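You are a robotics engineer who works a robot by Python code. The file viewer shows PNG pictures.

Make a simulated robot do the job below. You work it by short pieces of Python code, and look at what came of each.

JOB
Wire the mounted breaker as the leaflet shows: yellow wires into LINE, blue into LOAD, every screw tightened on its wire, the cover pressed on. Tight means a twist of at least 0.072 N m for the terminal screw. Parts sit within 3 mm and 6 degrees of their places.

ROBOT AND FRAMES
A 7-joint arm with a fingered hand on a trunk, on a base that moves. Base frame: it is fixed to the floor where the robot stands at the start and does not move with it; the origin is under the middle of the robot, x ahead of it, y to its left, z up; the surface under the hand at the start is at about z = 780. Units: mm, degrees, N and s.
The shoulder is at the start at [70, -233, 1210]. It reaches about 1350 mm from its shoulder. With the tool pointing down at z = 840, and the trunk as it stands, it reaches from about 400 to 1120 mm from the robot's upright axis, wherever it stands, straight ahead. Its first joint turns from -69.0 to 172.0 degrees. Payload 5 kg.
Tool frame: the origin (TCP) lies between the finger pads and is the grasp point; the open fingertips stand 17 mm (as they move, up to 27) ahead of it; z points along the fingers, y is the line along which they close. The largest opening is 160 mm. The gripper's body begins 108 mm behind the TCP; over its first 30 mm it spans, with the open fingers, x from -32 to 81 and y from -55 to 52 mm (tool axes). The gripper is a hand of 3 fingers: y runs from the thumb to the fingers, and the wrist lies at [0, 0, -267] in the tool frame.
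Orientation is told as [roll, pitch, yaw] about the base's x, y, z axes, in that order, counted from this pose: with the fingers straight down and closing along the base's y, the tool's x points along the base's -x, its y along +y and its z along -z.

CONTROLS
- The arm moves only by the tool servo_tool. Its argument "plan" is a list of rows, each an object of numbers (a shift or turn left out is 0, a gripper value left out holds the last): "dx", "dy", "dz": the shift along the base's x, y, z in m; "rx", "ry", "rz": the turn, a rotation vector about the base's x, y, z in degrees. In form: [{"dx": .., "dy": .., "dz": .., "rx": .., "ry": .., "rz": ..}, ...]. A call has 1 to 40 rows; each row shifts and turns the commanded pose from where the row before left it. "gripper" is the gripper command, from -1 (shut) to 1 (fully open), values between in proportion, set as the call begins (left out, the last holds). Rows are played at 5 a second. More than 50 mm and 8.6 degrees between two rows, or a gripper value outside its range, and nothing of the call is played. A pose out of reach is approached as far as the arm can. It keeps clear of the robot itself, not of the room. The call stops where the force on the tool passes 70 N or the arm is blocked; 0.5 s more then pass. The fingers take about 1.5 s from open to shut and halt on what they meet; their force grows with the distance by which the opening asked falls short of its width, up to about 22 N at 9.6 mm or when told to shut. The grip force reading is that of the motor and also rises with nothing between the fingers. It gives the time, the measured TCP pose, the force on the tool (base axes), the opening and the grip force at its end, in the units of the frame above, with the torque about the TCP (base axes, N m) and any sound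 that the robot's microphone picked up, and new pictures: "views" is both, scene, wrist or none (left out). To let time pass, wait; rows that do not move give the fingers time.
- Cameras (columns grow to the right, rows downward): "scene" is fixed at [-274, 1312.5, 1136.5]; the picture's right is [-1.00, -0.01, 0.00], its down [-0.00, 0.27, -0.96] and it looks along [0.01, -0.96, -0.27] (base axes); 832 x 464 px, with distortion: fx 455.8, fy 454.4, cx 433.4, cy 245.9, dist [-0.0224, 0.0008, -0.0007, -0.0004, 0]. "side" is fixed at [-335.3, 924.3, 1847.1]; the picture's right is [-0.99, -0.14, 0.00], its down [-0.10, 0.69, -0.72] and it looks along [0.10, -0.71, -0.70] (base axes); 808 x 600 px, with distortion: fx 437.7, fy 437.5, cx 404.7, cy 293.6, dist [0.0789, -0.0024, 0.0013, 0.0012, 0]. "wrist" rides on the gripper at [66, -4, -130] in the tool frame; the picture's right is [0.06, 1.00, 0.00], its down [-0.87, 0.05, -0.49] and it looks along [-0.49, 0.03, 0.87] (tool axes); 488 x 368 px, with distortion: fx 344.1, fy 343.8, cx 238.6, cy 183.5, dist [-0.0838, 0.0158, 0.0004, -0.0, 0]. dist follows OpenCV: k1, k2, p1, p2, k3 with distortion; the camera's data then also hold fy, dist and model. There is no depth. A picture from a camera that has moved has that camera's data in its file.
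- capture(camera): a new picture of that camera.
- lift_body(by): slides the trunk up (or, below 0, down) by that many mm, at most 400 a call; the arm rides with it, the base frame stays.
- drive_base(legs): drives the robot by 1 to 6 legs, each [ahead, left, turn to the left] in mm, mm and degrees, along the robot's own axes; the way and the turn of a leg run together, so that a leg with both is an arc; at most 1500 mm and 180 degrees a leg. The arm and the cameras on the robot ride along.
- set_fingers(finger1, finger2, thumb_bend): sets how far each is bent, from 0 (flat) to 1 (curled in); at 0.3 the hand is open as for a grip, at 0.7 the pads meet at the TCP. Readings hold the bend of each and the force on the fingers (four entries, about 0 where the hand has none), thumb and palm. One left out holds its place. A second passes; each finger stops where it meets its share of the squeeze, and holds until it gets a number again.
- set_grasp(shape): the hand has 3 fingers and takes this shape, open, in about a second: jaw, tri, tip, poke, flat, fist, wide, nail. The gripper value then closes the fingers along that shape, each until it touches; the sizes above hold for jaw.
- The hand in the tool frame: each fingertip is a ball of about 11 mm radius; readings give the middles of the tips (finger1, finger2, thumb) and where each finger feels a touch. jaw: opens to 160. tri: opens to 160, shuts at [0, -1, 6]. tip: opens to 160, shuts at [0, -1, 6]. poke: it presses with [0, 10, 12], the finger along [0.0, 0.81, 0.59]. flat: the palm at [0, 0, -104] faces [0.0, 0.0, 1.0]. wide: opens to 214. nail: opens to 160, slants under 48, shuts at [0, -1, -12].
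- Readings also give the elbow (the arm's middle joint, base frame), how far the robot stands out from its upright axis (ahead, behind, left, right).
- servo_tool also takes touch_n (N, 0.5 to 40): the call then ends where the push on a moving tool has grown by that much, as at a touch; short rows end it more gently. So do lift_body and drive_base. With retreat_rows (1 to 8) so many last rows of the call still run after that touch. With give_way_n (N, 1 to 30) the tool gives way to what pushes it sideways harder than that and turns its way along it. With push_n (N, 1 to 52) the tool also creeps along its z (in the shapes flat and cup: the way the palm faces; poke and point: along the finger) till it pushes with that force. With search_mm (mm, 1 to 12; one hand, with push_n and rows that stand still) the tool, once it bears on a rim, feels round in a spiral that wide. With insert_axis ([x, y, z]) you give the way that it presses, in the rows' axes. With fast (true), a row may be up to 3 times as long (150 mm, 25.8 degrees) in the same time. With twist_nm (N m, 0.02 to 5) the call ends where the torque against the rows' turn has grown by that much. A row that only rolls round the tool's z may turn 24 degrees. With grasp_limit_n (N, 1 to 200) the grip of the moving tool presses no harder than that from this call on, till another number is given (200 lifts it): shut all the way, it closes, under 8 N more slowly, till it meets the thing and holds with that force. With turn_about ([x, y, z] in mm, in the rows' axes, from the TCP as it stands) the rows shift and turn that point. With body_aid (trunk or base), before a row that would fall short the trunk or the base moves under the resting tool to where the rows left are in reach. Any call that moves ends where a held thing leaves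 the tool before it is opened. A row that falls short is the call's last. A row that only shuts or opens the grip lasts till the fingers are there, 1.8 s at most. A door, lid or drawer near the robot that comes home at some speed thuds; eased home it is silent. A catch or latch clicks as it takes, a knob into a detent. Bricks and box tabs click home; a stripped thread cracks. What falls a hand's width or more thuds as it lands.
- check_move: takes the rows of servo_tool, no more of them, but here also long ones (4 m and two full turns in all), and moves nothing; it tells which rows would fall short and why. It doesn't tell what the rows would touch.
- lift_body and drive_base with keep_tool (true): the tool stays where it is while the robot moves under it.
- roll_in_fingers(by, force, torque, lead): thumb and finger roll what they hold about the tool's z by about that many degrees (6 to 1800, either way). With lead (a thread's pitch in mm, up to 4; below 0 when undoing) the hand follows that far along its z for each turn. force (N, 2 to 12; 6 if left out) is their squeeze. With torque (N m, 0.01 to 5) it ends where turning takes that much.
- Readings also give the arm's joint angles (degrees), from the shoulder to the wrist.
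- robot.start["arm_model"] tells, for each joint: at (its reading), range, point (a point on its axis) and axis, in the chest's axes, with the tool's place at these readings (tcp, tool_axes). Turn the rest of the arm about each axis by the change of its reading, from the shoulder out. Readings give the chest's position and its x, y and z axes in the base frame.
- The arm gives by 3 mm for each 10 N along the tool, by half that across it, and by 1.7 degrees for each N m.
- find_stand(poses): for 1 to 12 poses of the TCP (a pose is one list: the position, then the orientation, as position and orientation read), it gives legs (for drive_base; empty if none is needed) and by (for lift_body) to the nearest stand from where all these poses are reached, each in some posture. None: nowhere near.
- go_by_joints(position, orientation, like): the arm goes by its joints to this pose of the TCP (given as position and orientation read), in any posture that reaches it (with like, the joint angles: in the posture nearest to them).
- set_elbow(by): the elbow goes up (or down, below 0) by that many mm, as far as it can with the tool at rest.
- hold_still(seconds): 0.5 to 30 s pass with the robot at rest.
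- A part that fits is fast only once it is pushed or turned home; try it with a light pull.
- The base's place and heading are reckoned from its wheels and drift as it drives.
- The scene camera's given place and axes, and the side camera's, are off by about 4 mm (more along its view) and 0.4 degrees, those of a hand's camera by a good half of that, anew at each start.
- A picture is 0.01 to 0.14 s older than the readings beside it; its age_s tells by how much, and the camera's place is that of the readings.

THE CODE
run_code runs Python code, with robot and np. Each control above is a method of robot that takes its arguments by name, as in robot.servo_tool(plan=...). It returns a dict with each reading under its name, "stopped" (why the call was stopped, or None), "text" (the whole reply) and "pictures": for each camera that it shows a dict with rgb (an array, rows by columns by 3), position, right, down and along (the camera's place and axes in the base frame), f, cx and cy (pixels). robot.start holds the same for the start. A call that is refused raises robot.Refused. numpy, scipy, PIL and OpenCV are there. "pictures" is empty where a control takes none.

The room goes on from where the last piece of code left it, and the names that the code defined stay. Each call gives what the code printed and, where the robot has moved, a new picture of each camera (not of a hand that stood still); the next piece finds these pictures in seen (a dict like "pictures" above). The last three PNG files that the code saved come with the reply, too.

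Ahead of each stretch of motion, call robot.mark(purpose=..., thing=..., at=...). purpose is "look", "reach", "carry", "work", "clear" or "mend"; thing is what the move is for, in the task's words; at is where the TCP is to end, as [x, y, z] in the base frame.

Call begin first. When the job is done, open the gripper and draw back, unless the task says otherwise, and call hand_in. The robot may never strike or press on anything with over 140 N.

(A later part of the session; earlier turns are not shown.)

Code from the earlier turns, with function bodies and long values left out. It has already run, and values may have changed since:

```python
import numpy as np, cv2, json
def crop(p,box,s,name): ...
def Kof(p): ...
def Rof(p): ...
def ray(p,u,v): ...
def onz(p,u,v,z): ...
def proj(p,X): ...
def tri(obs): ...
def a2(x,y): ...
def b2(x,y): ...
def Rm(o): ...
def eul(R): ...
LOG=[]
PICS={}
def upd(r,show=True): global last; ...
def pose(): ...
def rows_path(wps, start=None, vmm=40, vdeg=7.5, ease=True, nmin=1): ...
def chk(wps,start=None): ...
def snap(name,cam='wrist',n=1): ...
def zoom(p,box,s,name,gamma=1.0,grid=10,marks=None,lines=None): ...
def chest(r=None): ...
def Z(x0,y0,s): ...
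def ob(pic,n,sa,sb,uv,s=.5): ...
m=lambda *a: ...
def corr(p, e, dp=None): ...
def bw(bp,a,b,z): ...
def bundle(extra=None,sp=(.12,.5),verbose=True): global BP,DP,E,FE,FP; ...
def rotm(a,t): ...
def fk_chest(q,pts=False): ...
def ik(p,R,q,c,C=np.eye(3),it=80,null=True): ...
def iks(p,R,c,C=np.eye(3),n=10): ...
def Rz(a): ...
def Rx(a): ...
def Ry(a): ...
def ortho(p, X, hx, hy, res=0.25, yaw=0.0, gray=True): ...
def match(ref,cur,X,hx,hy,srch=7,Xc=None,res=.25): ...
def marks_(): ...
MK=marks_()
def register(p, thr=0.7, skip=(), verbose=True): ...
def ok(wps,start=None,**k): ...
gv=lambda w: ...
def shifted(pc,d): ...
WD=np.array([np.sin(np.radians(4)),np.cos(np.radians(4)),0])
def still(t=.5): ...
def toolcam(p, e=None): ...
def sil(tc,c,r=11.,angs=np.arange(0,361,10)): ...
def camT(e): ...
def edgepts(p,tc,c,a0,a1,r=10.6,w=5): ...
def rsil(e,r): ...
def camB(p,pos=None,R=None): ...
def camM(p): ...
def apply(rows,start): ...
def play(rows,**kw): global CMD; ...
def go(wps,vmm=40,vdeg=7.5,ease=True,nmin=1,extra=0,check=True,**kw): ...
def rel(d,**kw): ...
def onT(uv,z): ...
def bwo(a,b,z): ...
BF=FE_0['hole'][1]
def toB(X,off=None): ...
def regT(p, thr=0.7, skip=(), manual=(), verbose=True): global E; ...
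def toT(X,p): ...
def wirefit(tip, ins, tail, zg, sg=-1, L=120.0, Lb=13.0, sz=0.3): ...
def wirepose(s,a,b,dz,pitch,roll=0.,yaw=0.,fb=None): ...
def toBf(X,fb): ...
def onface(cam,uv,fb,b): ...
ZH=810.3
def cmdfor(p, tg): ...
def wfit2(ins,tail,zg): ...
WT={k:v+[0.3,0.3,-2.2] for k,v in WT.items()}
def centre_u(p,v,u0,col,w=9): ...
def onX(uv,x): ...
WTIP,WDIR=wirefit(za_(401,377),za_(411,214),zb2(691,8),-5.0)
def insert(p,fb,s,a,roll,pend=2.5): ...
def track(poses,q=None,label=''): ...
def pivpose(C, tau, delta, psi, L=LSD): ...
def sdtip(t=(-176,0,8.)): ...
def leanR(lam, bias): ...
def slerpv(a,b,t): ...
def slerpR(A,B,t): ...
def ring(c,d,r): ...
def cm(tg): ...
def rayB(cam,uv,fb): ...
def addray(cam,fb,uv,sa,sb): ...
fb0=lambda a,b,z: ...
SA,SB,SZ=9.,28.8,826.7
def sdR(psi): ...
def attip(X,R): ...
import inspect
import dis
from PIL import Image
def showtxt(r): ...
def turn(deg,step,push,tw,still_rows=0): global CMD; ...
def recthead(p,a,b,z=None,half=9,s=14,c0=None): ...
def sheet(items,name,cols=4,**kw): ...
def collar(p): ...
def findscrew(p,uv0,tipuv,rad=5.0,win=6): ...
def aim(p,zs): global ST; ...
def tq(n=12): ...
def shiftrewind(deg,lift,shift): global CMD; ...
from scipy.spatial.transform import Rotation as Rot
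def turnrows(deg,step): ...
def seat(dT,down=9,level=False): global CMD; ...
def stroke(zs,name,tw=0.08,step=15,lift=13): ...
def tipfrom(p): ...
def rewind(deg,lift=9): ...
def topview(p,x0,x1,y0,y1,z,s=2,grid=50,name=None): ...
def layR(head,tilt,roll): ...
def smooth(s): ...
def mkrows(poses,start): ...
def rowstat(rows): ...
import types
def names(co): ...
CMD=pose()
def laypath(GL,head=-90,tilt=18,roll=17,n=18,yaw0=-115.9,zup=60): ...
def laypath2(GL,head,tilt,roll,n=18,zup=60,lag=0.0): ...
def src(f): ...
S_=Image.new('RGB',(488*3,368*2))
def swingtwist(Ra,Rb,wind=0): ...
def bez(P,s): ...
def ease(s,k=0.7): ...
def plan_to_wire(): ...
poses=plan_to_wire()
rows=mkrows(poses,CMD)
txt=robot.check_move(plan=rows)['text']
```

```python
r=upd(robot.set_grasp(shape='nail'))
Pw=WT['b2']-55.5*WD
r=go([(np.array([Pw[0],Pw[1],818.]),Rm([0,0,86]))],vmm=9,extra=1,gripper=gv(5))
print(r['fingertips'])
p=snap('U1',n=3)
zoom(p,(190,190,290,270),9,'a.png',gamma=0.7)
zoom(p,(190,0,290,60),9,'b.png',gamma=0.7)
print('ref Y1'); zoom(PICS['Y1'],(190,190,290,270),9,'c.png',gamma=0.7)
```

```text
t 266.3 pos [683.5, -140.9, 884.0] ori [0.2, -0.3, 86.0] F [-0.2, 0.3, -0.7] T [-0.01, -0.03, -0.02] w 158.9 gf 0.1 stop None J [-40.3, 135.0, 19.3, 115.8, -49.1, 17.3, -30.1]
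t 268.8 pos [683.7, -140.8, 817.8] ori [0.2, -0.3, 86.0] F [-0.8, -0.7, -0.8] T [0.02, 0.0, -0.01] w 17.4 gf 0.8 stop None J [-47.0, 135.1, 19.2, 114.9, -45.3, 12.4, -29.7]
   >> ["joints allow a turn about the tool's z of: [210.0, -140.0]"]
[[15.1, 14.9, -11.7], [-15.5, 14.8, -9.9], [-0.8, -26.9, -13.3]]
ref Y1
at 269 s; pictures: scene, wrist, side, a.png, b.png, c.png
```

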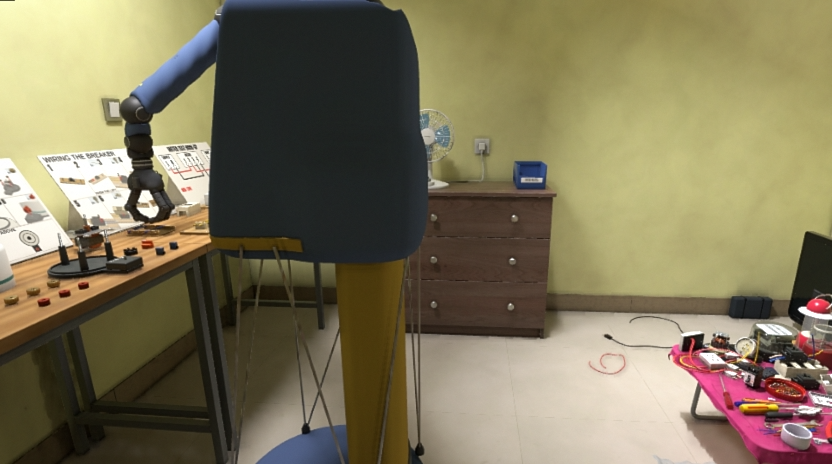

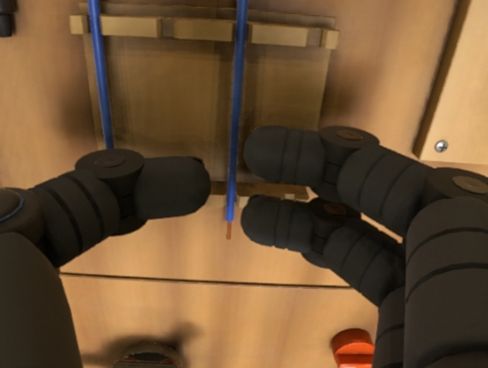

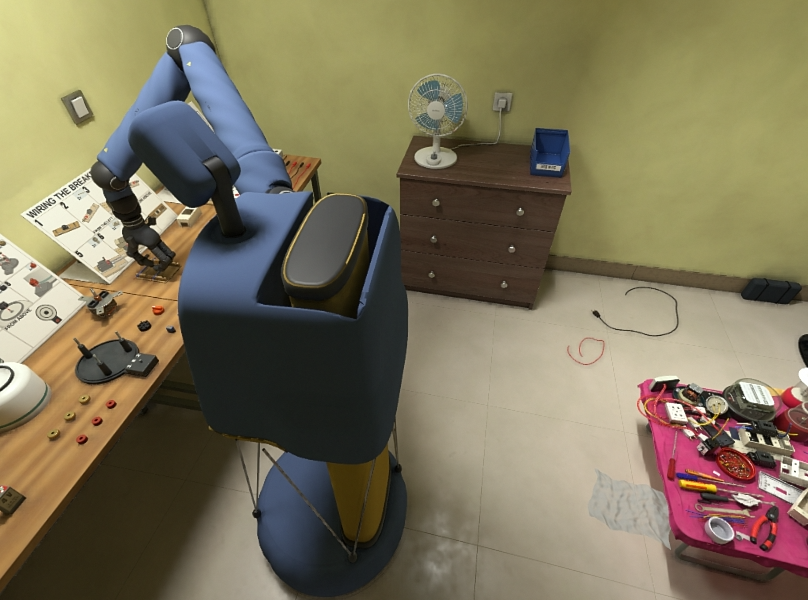

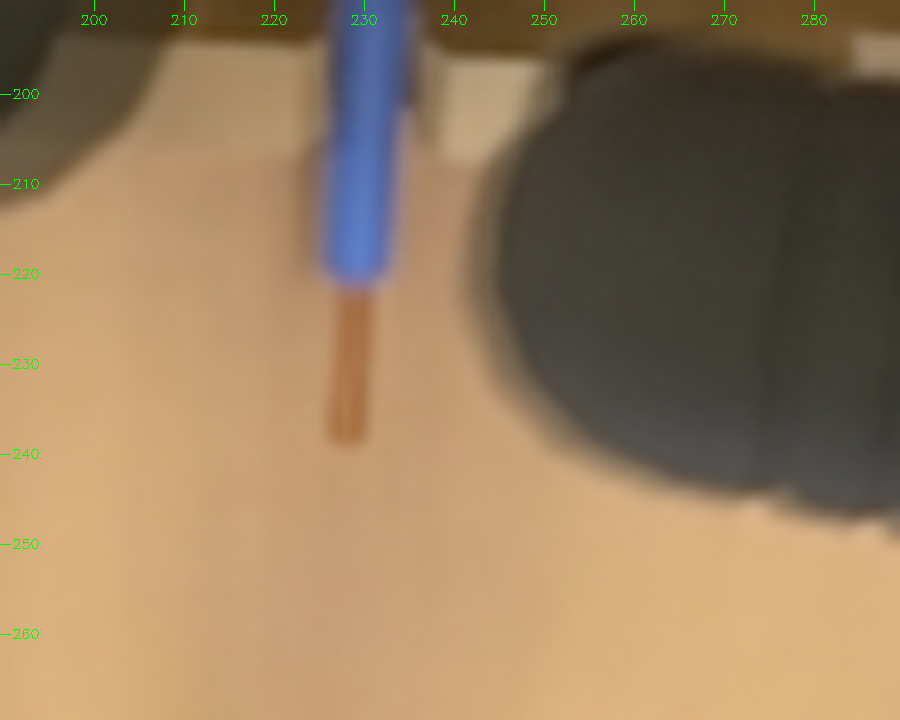

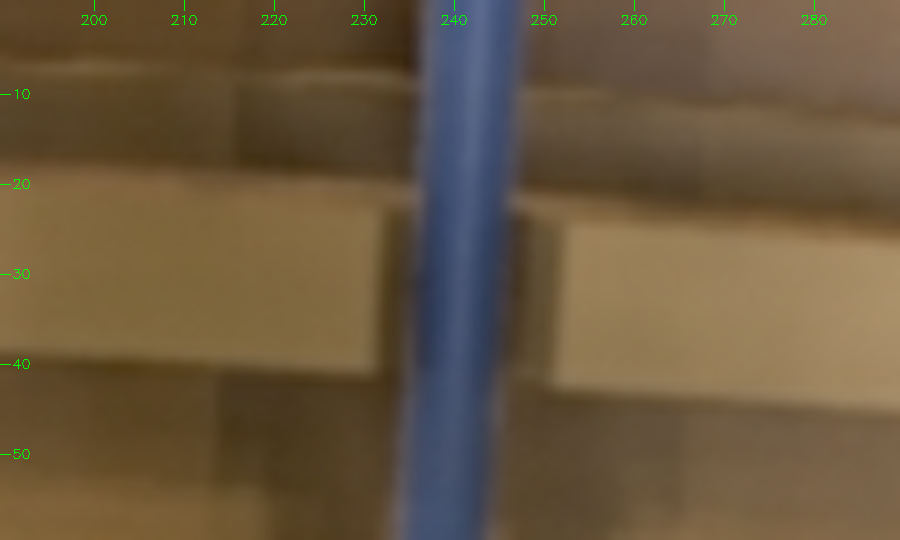

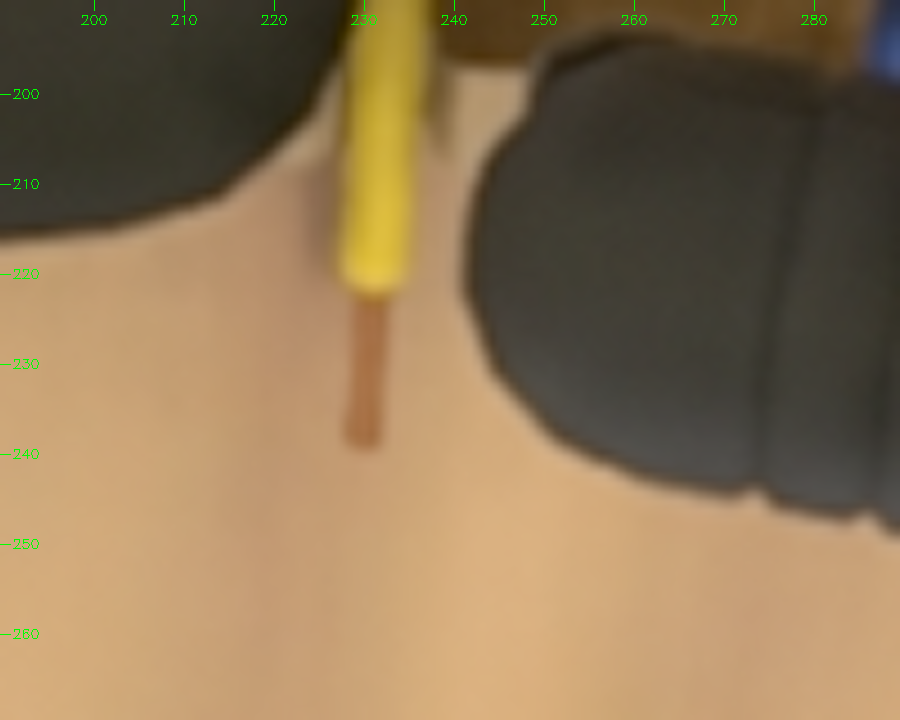

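```python
def bluecen(p,u0,v,w=9):
    im=p['rgb'].astype(float); row=(im[v-1:v+2,:,2]-im[v-1:v+2,:,0]).mean(0)
    a,b=int(u0-w),int(u0+w+1); seg=row[a:b]; lo=0.5*(seg[:2].mean()+seg[-2:].mean()); th=0.5*(lo+seg.max())
    xs=np.arange(a,b); fine=np.linspace(a,b-1,400); sf=np.interp(fine,xs,seg); k=fine[sf>th]
    return 0.5*(k[0]+k[-1])
def height(p,L1,L2):
    A=[(bluecen(p,u,v,11),v) for u,v in L1]; B=[(bluecen(p,u,v,11),v) for u,v in L2]
    def sp(z):
        a=np.array([onT(x,z) for x in A]); b=np.array([onT(x,z) for x in B])
        ca=np.polyfit(a[:,0],a[:,1],1); cb=np.polyfit(b[:,0],b[:,1],1)
        return np.polyval(cb,30)-np.polyval(ca,30),ca,cb
    s0,s1=sp(10)[0],sp(30)[0]; z=10+20*(60-s0)/(s1-s0)
    print('z',round(z,2),sp(z)); return z
p=snap('U1',n=3)
height(p,[(98,50),(101,80),(104,110),(107,135)],[(239,50),(237,80),(235,110),(233,150),(229,212)])
height(PICS['Y1'],[(171,60),(172,90),(173,120),(174,145)],[(311,60),(308,85),(305,110)])
height(PICS['Y2'],[(158,70),(160,100),(162,135),(167,235)],[(328,70),(324,95),(320,118)])
print(onT((228.2,238.9),20),onT((230,239.5),20))
Image.fromarray(p['rgb']).resize((976,736)).save('a.png')
```

```text
z 22.7 (np.float64(60.0), array([  0.01, -62.69]), array([ 0.  , -2.52]))
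z 24.34 (np.float64(60.0), array([  0.  , -31.68]), array([ 0.01, 28.17]))
z -2.75 (np.float64(59.999999999999986), array([  0.  , -31.49]), array([ 0.01, 28.27]))
[-52.93  -2.46  20.  ] [-53.29  -1.45  20.  ]
at 269 s; pictures: a.png
```

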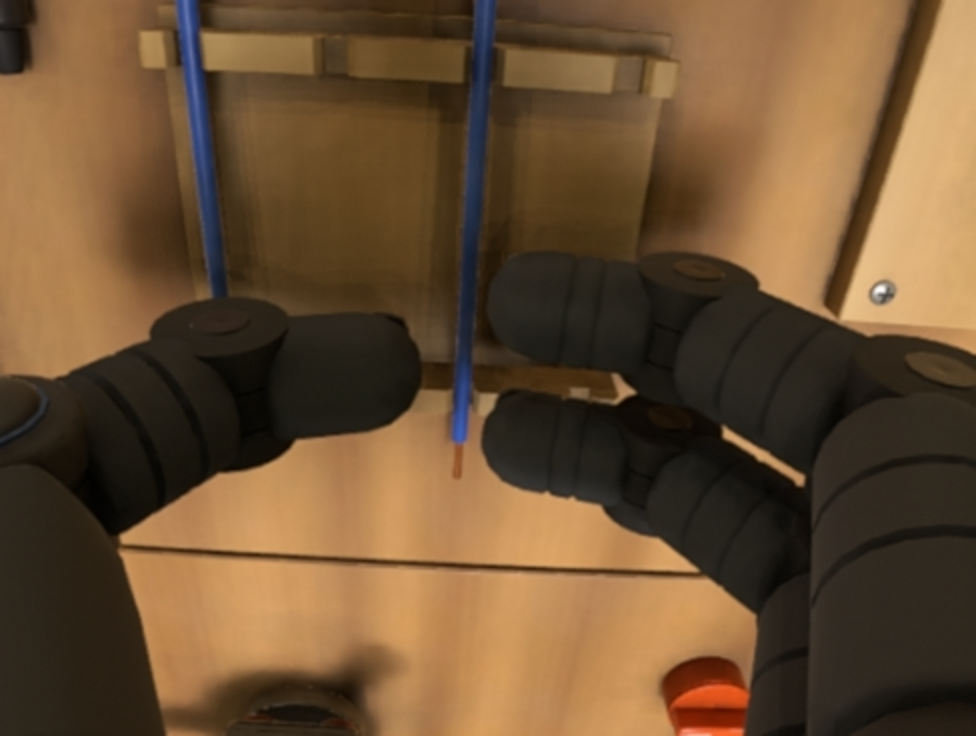

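```python
d_=CMD[1]@np.array([-0.5,-1.3,0]); 
rows=[dict(dx=d_[0]*1e-3,dy=d_[1]*1e-3,dz=-0.004)]+[dict(dz=-0.005)]*3+[dict(dz=-0.0035),dict(dz=-0.003)]
r=play(rows,touch_n=2.5,gripper=gv(5)); print(r['fingertips'])
p=snap('U2',n=2)
Image.fromarray(np.hstack([p['rgb'],PICS['Y2']['rgb']])).resize((1464,552)).save('a.png')
try: height(p,[(74,70),(78,100),(82,130)],[(241,70),(239,100),(237,130),(230,245)])
except Exception as e: print(e)
```

```text
t 271.3 pos [684.8, -140.2, 792.7] ori [0.2, -0.5, 86.2] F [0.6, -1.3, 0.8] T [0.02, -0.01, 0.0] w 4.4 gf 0.0 stop stopped in row 6: the force on the tool changed by as much as was asked; the commanded pose now lies on the row's line, as far along as the tool got J [-49.9, 134.9, 19.9, 113.9, -44.4, 10.9, -30.0]
   >> ['touch: [-, [-23.3, 12.7, -6.0], -]', "joints allow a turn about the tool's z of: [210.0, -140.0]", "stopped in row 6: the force on the tool changed by as much as was asked; the commanded pose now lies on the row's line, as far along as the tool got"]
   (commanded pose taken from the reading; off by [-0.7 -1.5 -0.2] )
[[15.4, 13.3, -11.5], [-14.8, 12.2, -11.9], [0.0, -15.0, -12.8]]
z -2.53 (np.float64(59.99999999999999), array([  0.  , -60.32]), array([ 0.  , -0.21]))
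at 271 s; pictures: scene, wrist, side, a.png
```

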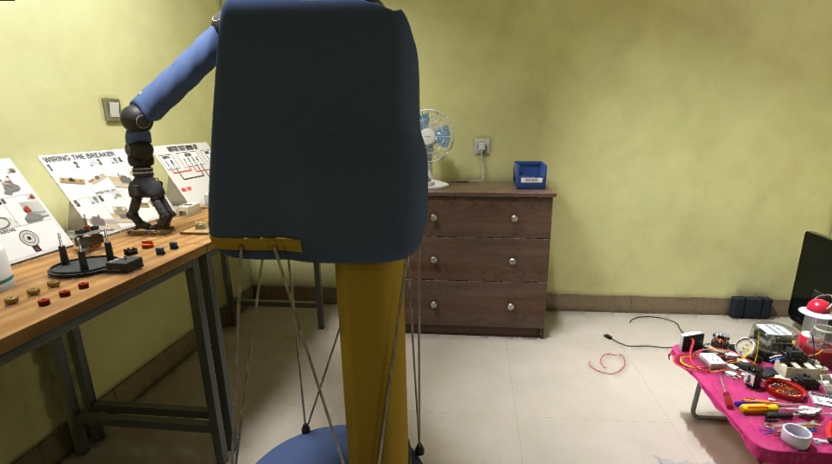

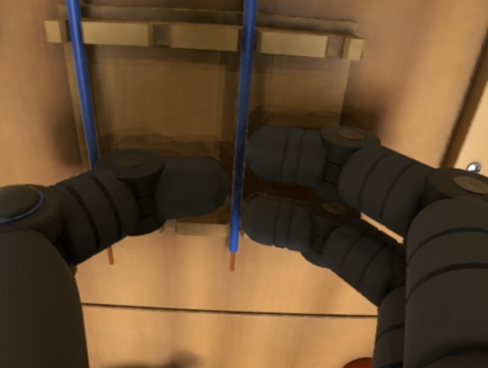

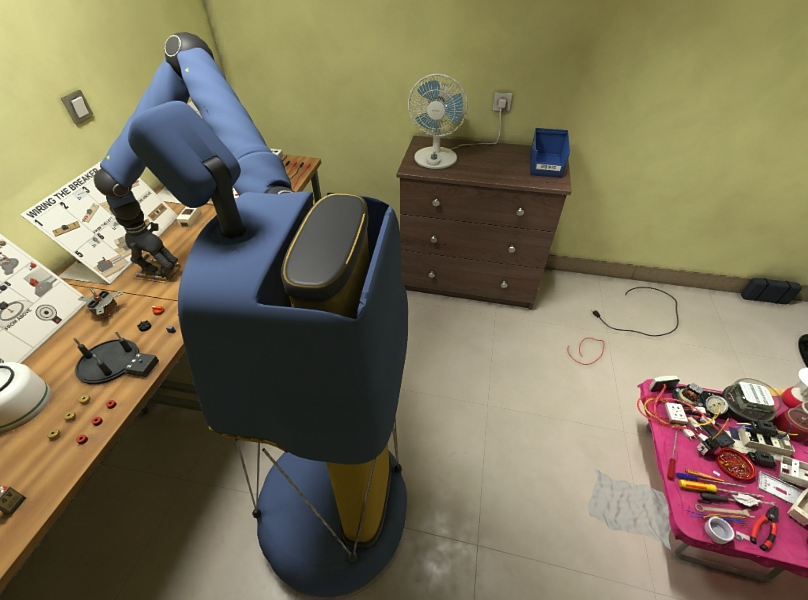

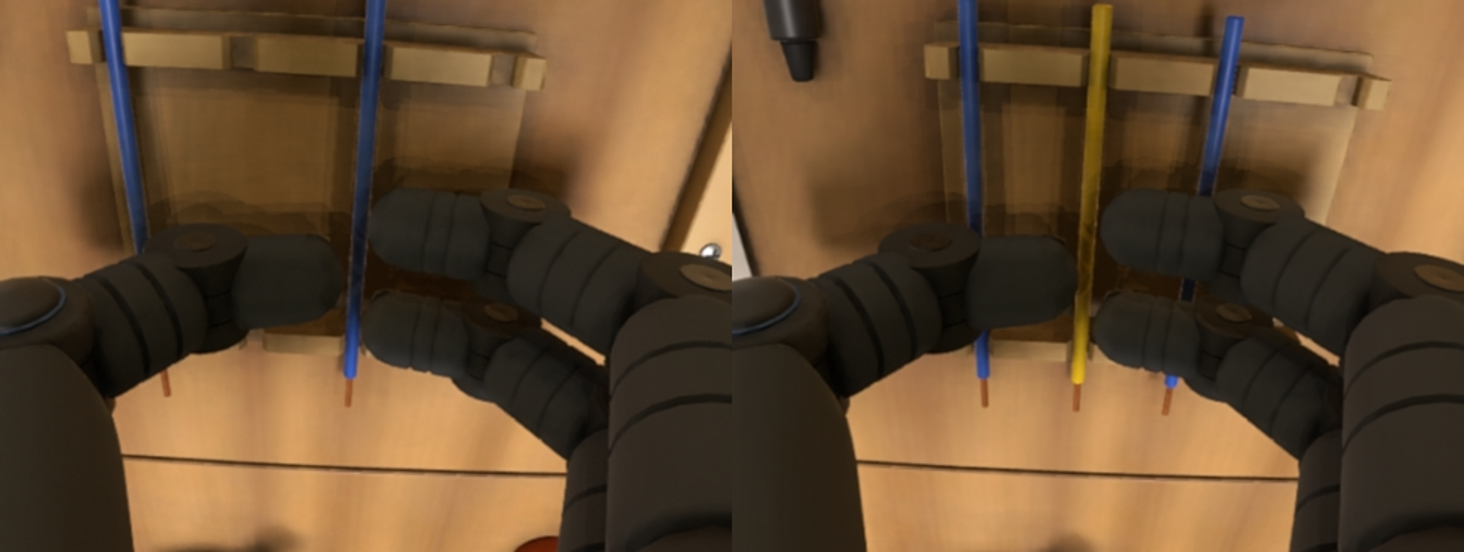

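```python
d_=CMD[1]@np.array([2.4,0.5,0.3])
robot.mark(purpose='reach',thing='first blue wire',at=[684,-143,793])
r=play([dict(dx=d_[0]*1e-3,dy=d_[1]*1e-3,dz=d_[2]*1e-3)]+[dict(dx=0.0)]*4,gripper=-1,grasp_limit_n=4.5); print(r['fingertips'],r['finger forces'],r['touch'])
p=snap('U3',n=2)
Image.fromarray(np.hstack([p['rgb'],PICS['Y3']['rgb']])).resize((1464,552)).save('a.png')
```

```text
t 272.5 pos [684.5, -141.4, 792.4] ori [0.2, -0.4, 86.1] F [-0.4, 0.0, -0.6] T [0.02, -0.02, -0.03] w 0.0 gf 4.3 stop None J [-49.8, 134.8, 19.8, 114.0, -44.4, 10.8, -30.1]
   >> ['mean force: [-1.33, 0.4, 0.6]', 'touch: [[16.4, 1.0, -4.6], [-14.2, 1.2, -2.5], [-3.0, -2.1, -4.4]]', "joints allow a turn about the tool's z of: [210.0, -140.0]"]
[[14.9, 8.8, -12.1], [-14.6, 7.9, -11.8], [-0.2, -10.5, -13.7]] [1.9, 1.4, 0.0, 0.1, 2.5, 0.0] [[16.4, 1.0, -4.6], [-14.2, 1.2, -2.5], [-3.0, -2.1, -4.4]]
at 273 s; pictures: scene, wrist, side, a.png
```

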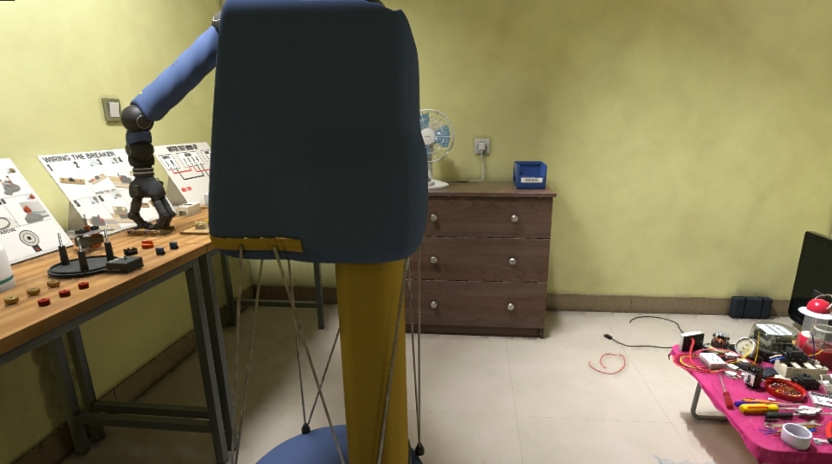

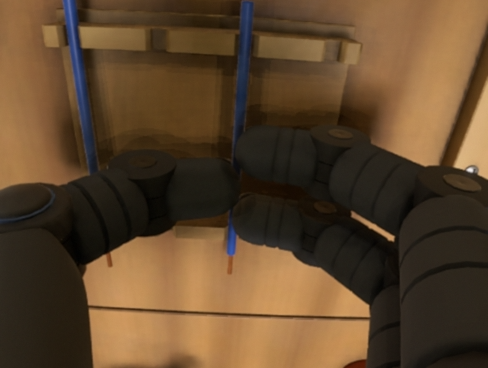

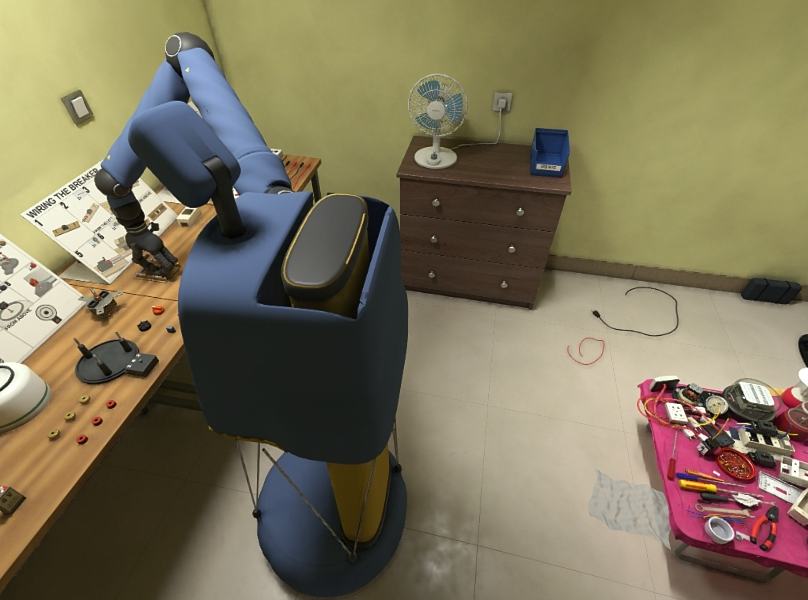

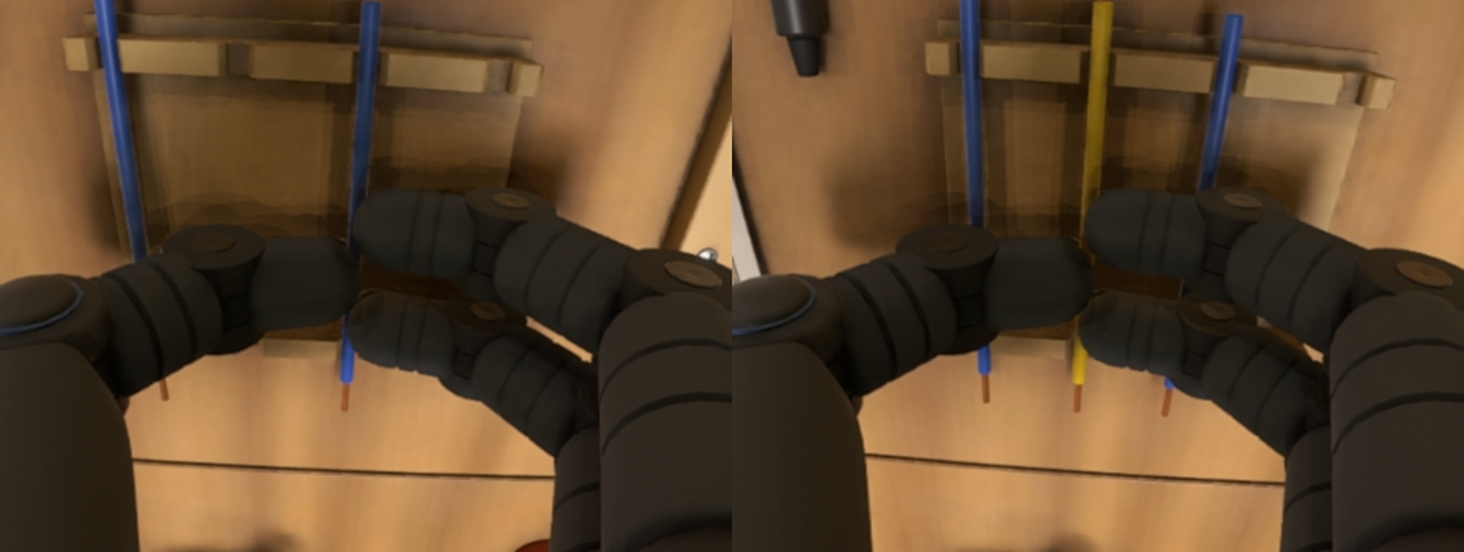

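```python
WTIP=np.array([-55.0,-1.0,-4.5]); WDIR=np.array([-1.0,0,0])
def carrywire(a,roll):
    Pa,Ra=CMD
    Pb,Rb=wirepose(-1,a,BF+9,3,8,roll=roll)
    f,ang,tw=swingtwist(Ra,Rb)
    poses=[(Pa+[0,0,z],Ra) for z in (3,9,17,27)]
    A=poses[-1][0]; B=Pb+[0,0,16]; n=15
    for i in range(1,n+1):
        s=ease(i/n,0.55)
        poses.append((bez([A,A+[0,-10,60],[630,-370,900],B+[0,0,70],B],s),f(smooth(s),smooth(s))))
    poses+=[(Pb+[0,0,z],Rb) for z in (9,4,1,0)]
    return poses
poses=carrywire(9,0); rows=mkrows(poses,CMD); print(rowstat(rows))
print([np.round(p_+R_@WTIP).tolist() for p_,R_ in poses])
txt=robot.check_move(plan=rows)['text']; print(txt)
if txt.startswith('every') and rowstat(rows)[0]<50:
    robot.mark(purpose='carry',thing='first blue wire into LOAD',at=np.round(wirepose(-1,9,BF-12,0,2.5)[0]).tolist())
    r=play(rows); print(r['finger forces'],r['touch'])
    p=snap('V1',n=3)
    Image.fromarray(p['rgb']).resize((976,736)).save('b.png')
    zoom(p,(170,235,290,335),8,'a.png',gamma=0.6)
```

```text
(np.float64(46.4), np.float64(1.3), 23)
[[689.0, -88.0, 800.0], [689.0, -88.0, 806.0], [689.0, -88.0, 814.0], [689.0, -88.0, 824.0], [688.0, -90.0, 832.0], [687.0, -96.0, 840.0], [684.0, -107.0, 849.0], [679.0, -126.0, 860.0], [668.0, -156.0, 870.0], [653.0, -193.0, 879.0], [632.0, -234.0, 885.0], [608.0, -271.0, 887.0], [584.0, -300.0, 883.0], [564.0, -319.0, 876.0], [549.0, -330.0, 866.0], [540.0, -334.0, 855.0], [535.0, -336.0, 845.0], [533.0, -337.0, 836.0], [533.0, -337.0, 827.0], [533.0, -337.0, 820.0], [533.0, -337.0, 815.0], [533.0, -337.0, 812.0], [533.0, -337.0, 811.0]]
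every row is in reach
fingertips at the last pose, as now bent (base frame): [[517.0, -404.0, 828.0], [519.0, -375.0, 824.0], [537.0, -391.0, 828.0]]
t 277.4 pos [527.0, -392.6, 814.7] ori [0.0, 8.3, 86.2] F [0.1, -0.4, 0.2] T [-0.02, 0.02, -0.01] w 0.0 gf 4.4 stop None J [-19.3, 118.0, -12.0, 117.2, -54.2, 2.7, -53.8]
   >> ['touch: [[14.7, 1.2, -3.6], [-14.7, 1.7, -3.7], [0.6, -1.6, -3.2]]', "joints allow a turn about the tool's z of: [230.0, -120.0]"]
[1.5, 1.4, 0.0, 0.1, 3.3, 0.0] [[14.7, 1.2, -3.6], [-14.7, 1.7, -3.7], [0.6, -1.6, -3.2]]
at 277 s; pictures: scene, wrist, side, b.png, a.png
```

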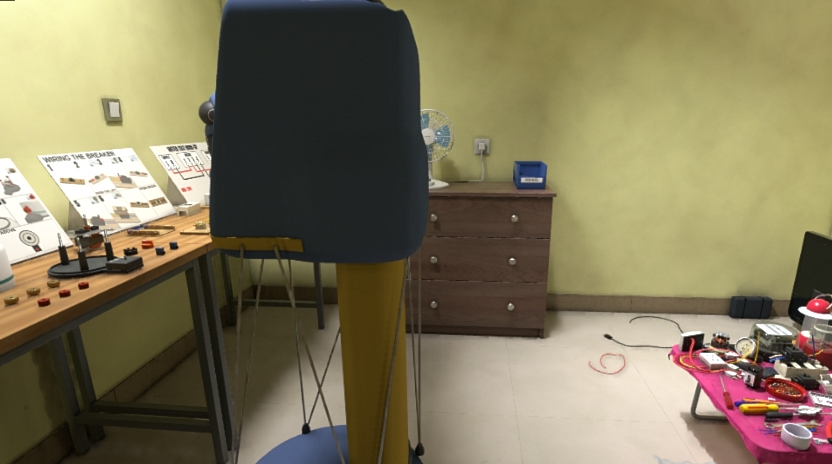

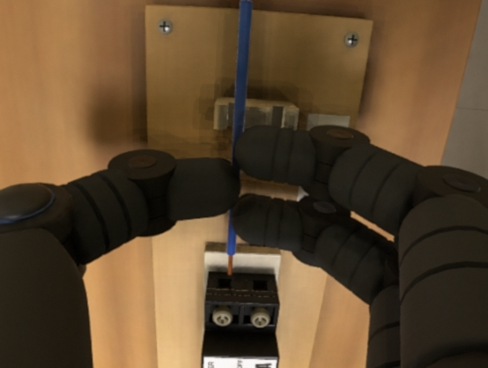

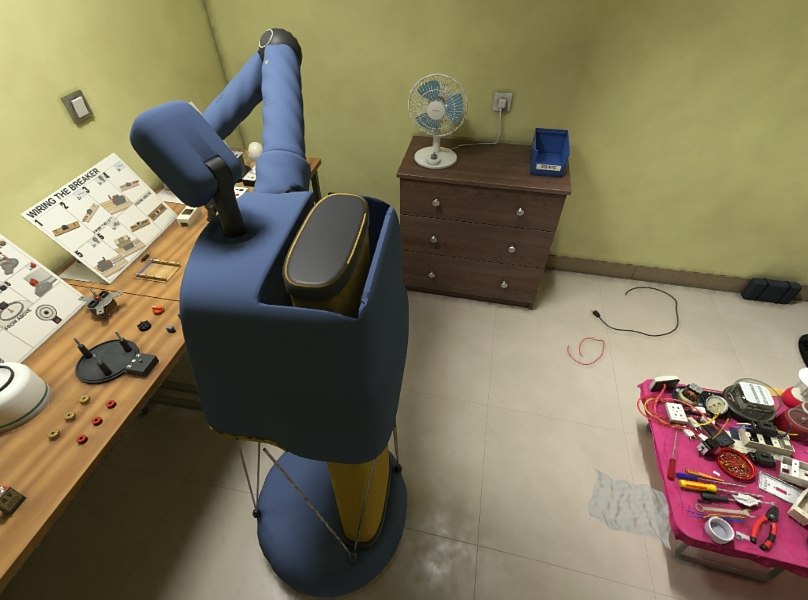

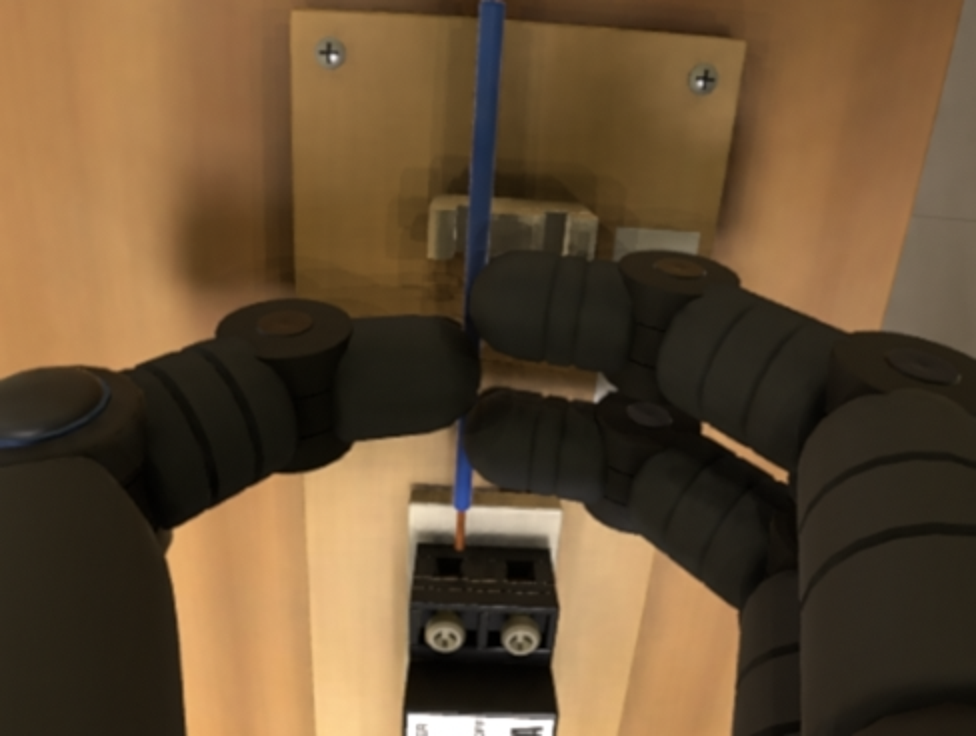

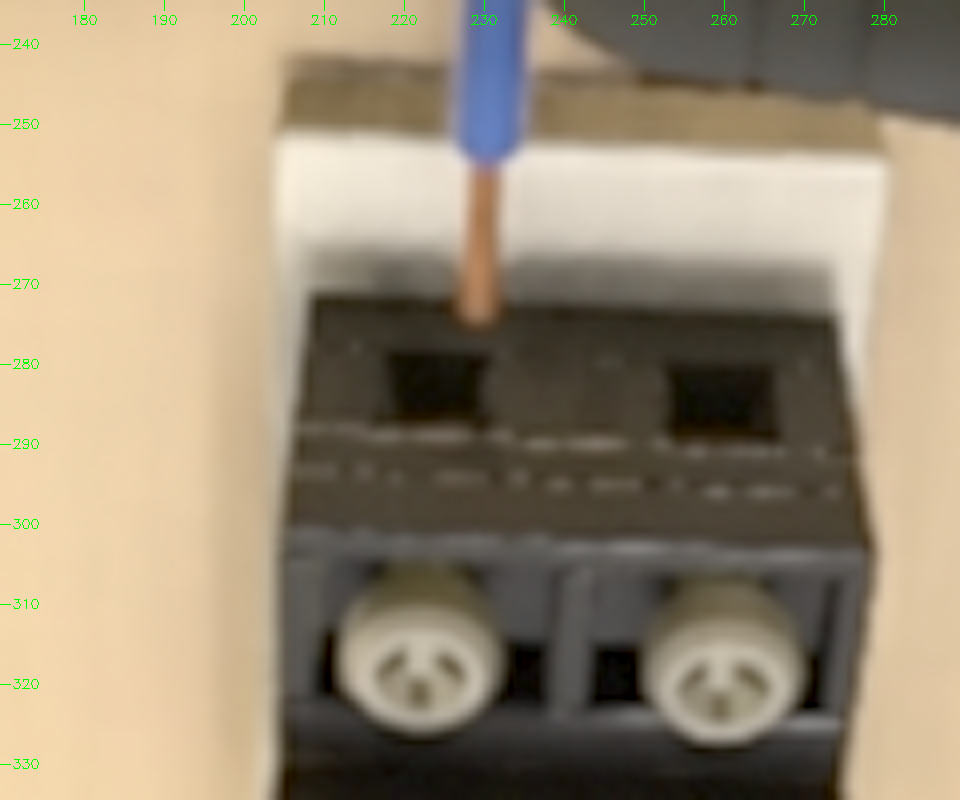

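```python
print([(m[0],np.round(m[2])) for m in MK])
p=PICS['V1']
zoom(p,(225,0,270,25),16,'b.png',gamma=0.7)
man=[((9,-BF,ZH),(224.0,283.3)),((-9,-BF,ZH),(259.6,284.9)),((20,-49.1,800.5),(204.2,250.6)),((-20,-49.1,800.5),(280.6,254.2)),((9,-28.8,SZ),(221.9,319.3)),((-9,-28.8,SZ),(259.6,320.8))]
fb,off=regT(p,manual=man)
WTIP,WDIR=wirefit((229.4,275.3),(230.4,255.3),(246.0,0.5),-3.8)
c_=camB(p)
Pm,Rm_=p['tcp'],Rm(p['ori'])
o=fb(0,0,0); Bm=np.array([fb(1,0,0)-o,fb(0,1,0)-o,fb(0,0,1)-o]).T
print('tip in board frame',np.linalg.solve(Bm,Pm+Rm_@WTIP-o))
pts=[proj(c_,fb(a,-b,z)) for a,b,z in [(9,BF,ZH),(-9,BF,ZH),(9,121.7,816.2),(-9,121.7,816.2),(16.6,126.8,816.2),(-16.6,126.8,816.2),(49.5,165,792.4),(-49.5,165,792.4)]]
print(np.round(pts,1))
zoom(p,(200,85,310,140),8,'a.png',gamma=0.7)
```

```text
[('labA', array([ 516., -295.,  840.])), ('labB', array([ 538., -296.,  840.])), ('LINE', array([ 498., -202.,  792.])), ('LOAD', array([ 485., -385.,  792.])), ('gLINE', array([ 536., -174.,  816.])), ('gLOAD', array([ 518., -417.,  816.])), ('plLINE', array([ 530., -247.,  801.])), ('plLOAD', array([ 523., -345.,  801.])), ('bs11', array([ 579., -143.,  793.])), ('bs1-1', array([ 557., -454.,  793.])), ('bs-1-1', array([ 475., -448.,  793.])), ('bs-11', array([ 497., -137.,  793.]))]
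   LOAD 0.21 [ 2.32  4.05 -2.  ] [317.62 176.78]
   gLOAD 0 [-1.25 11.61 -2.  ] [262.49 140.62]
   plLOAD 0.87 [ 1.41  3.25 -2.  ] [242.93 253.15]
   bs1-1 0.49 [ 2.3   2.13 -2.  ] [163.56  25.08]
   bs-1-1 0.67 [ 0.95  1.73 -2.  ] [352.49  37.83]
offset [ 1.45  2.16 -0.6  -0.03  0.    0.05] n 7 res [-0.1 -0.3 -0.2  0.2 -0.4  0.3 -0.   0.3  0.6  0.5  0.  -0.6  0.3 -0.5]
tip [-54.9   -1.17  -4.36] dir deg [ 0.14 -0.65] res [-0.19 -0.83  0.19  1.11 -0.01 -0.17  0.22]
tip in board frame [  6.54 -44.04 811.66]
[[223.8 283.5]
 [259.2 285.2]
 [233.6 117.3]
 [278.5 120.2]
 [215.  103.2]
 [298.9 108.7]
 [144.7   0.9]
 [374.2  18.1]]
at 277 s; pictures: b.png, a.png
```

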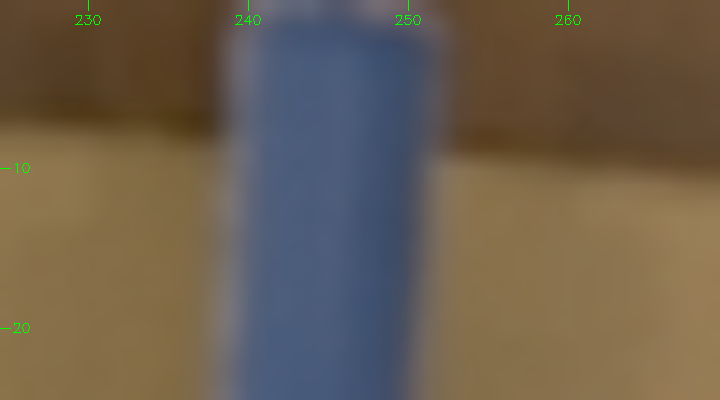

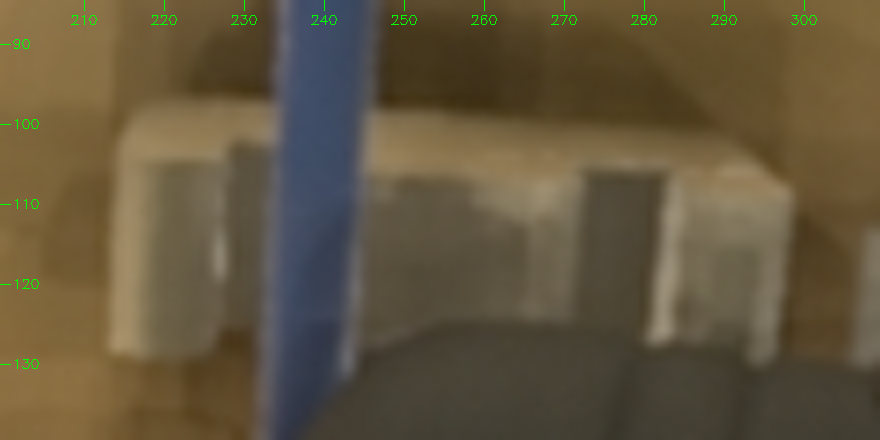

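```python
rows,W=insert(p,fb,-1,9,0); print(rowstat(rows))
r=play(rows,touch_n=2); print(r['finger forces'],r['touch'])
p=snap('V2',n=3)
Image.fromarray(p['rgb']).resize((976,736)).save('b.png')
zoom(p,(170,215,290,315),8,'a.png',gamma=0.6)
```

```text
(np.float64(3.0), np.float64(1.1), 11)
t 280.4 pos [530.6, -369.8, 808.3] ori [0.0, 3.0, 85.7] F [0.6, 0.3, -0.8] T [0.02, 0.01, -0.01] w 0.0 gf 4.6 stop stopped in row 11: the force on the tool changed by as much as was asked; the commanded pose now lies on the row's line, as far along as the tool got J [-18.2, 116.1, -11.8, 116.7, -53.3, 6.2, -54.4]
   >> ['touch: [[14.2, 0.9, -5.6], [-15.7, 1.0, -5.6], [0.4, -2.5, -3.8]]', "joints allow a turn about the tool's z of: [230.0, -120.0]", "stopped in row 11: the force on the tool changed by as much as was asked; the commanded pose now lies on the row's line, as far along as the tool got"]
   (commanded pose taken from the reading; off by [ 0.9  0.8 -0.1] )
[1.9, 1.7, 0.0, 0.1, 3.4, 0.1] [[14.2, 0.9, -5.6], [-15.7, 1.0, -5.6], [0.4, -2.5, -3.8]]
at 280 s; pictures: scene, wrist, side, b.png, a.png
```

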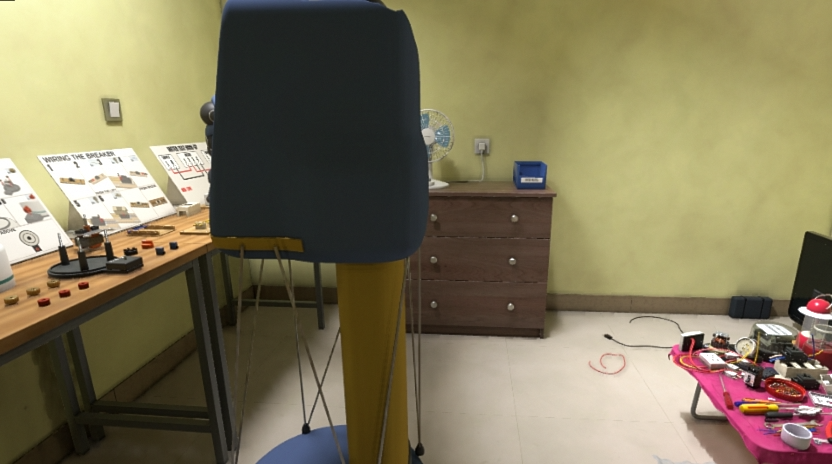

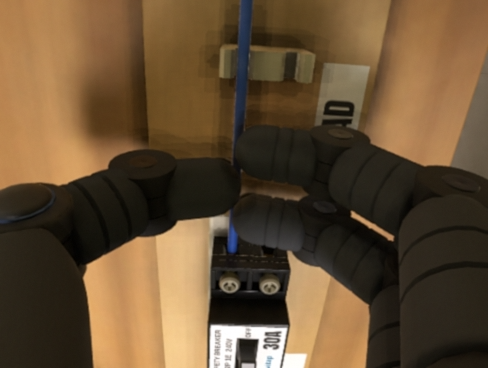

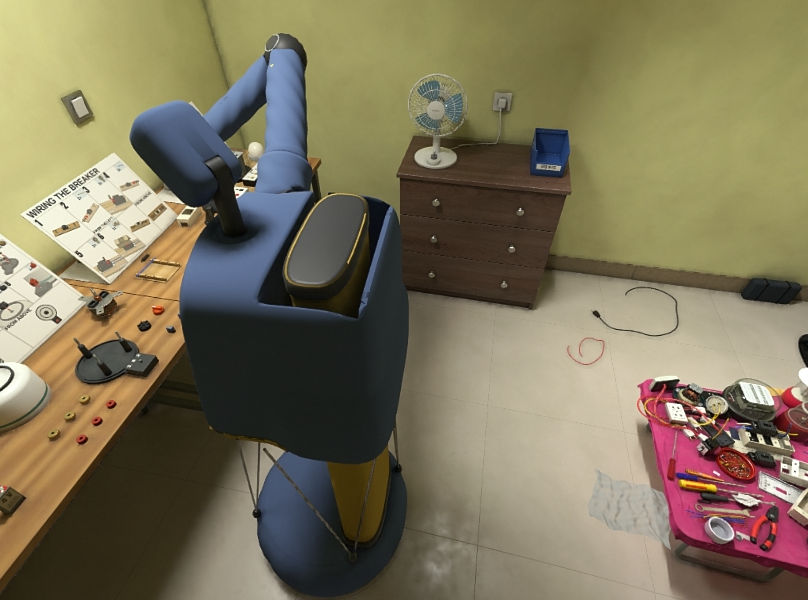

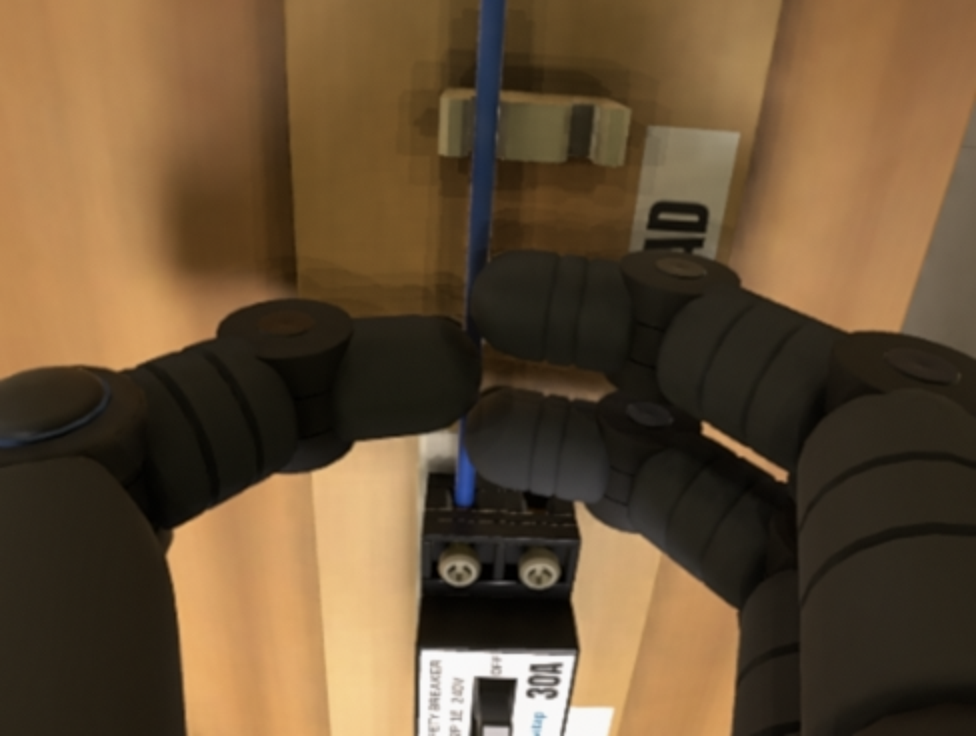

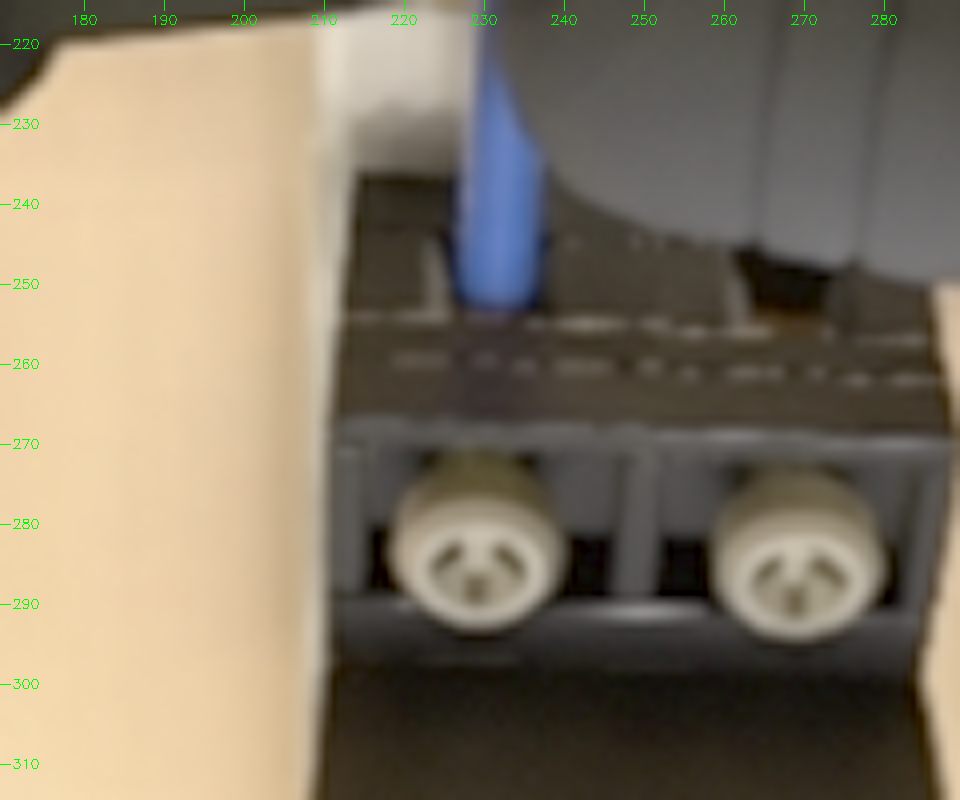

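```python
robot.mark(purpose='clear',thing='first blue wire',at=[531,-370,848])
r=play([dict(dx=0.0)]*2+[dict(dz=0.003),dict(dz=0.007),dict(dz=0.013),dict(dz=0.017)],gripper=gv(5)); print(r['fingertips'])
p=snap('V3',n=3)
Image.fromarray(p['rgb']).resize((976,736)).save('b.png')
```

```text
t 282.7 pos [531.0, -371.1, 848.8] ori [-0.1, 3.0, 85.7] F [0.5, -0.2, -0.1] T [0.01, 0.0, 0.0] w 4.3 gf 0.1 stop None J [-13.6, 118.1, -13.1, 117.6, -54.9, 9.3, -54.1]
   >> ["joints allow a turn about the tool's z of: [230.0, -120.0]"]
[[14.9, 13.2, -12.4], [-14.7, 13.3, -11.3], [-0.2, -14.4, -13.1]]
at 283 s; pictures: scene, wrist, side, b.png
```

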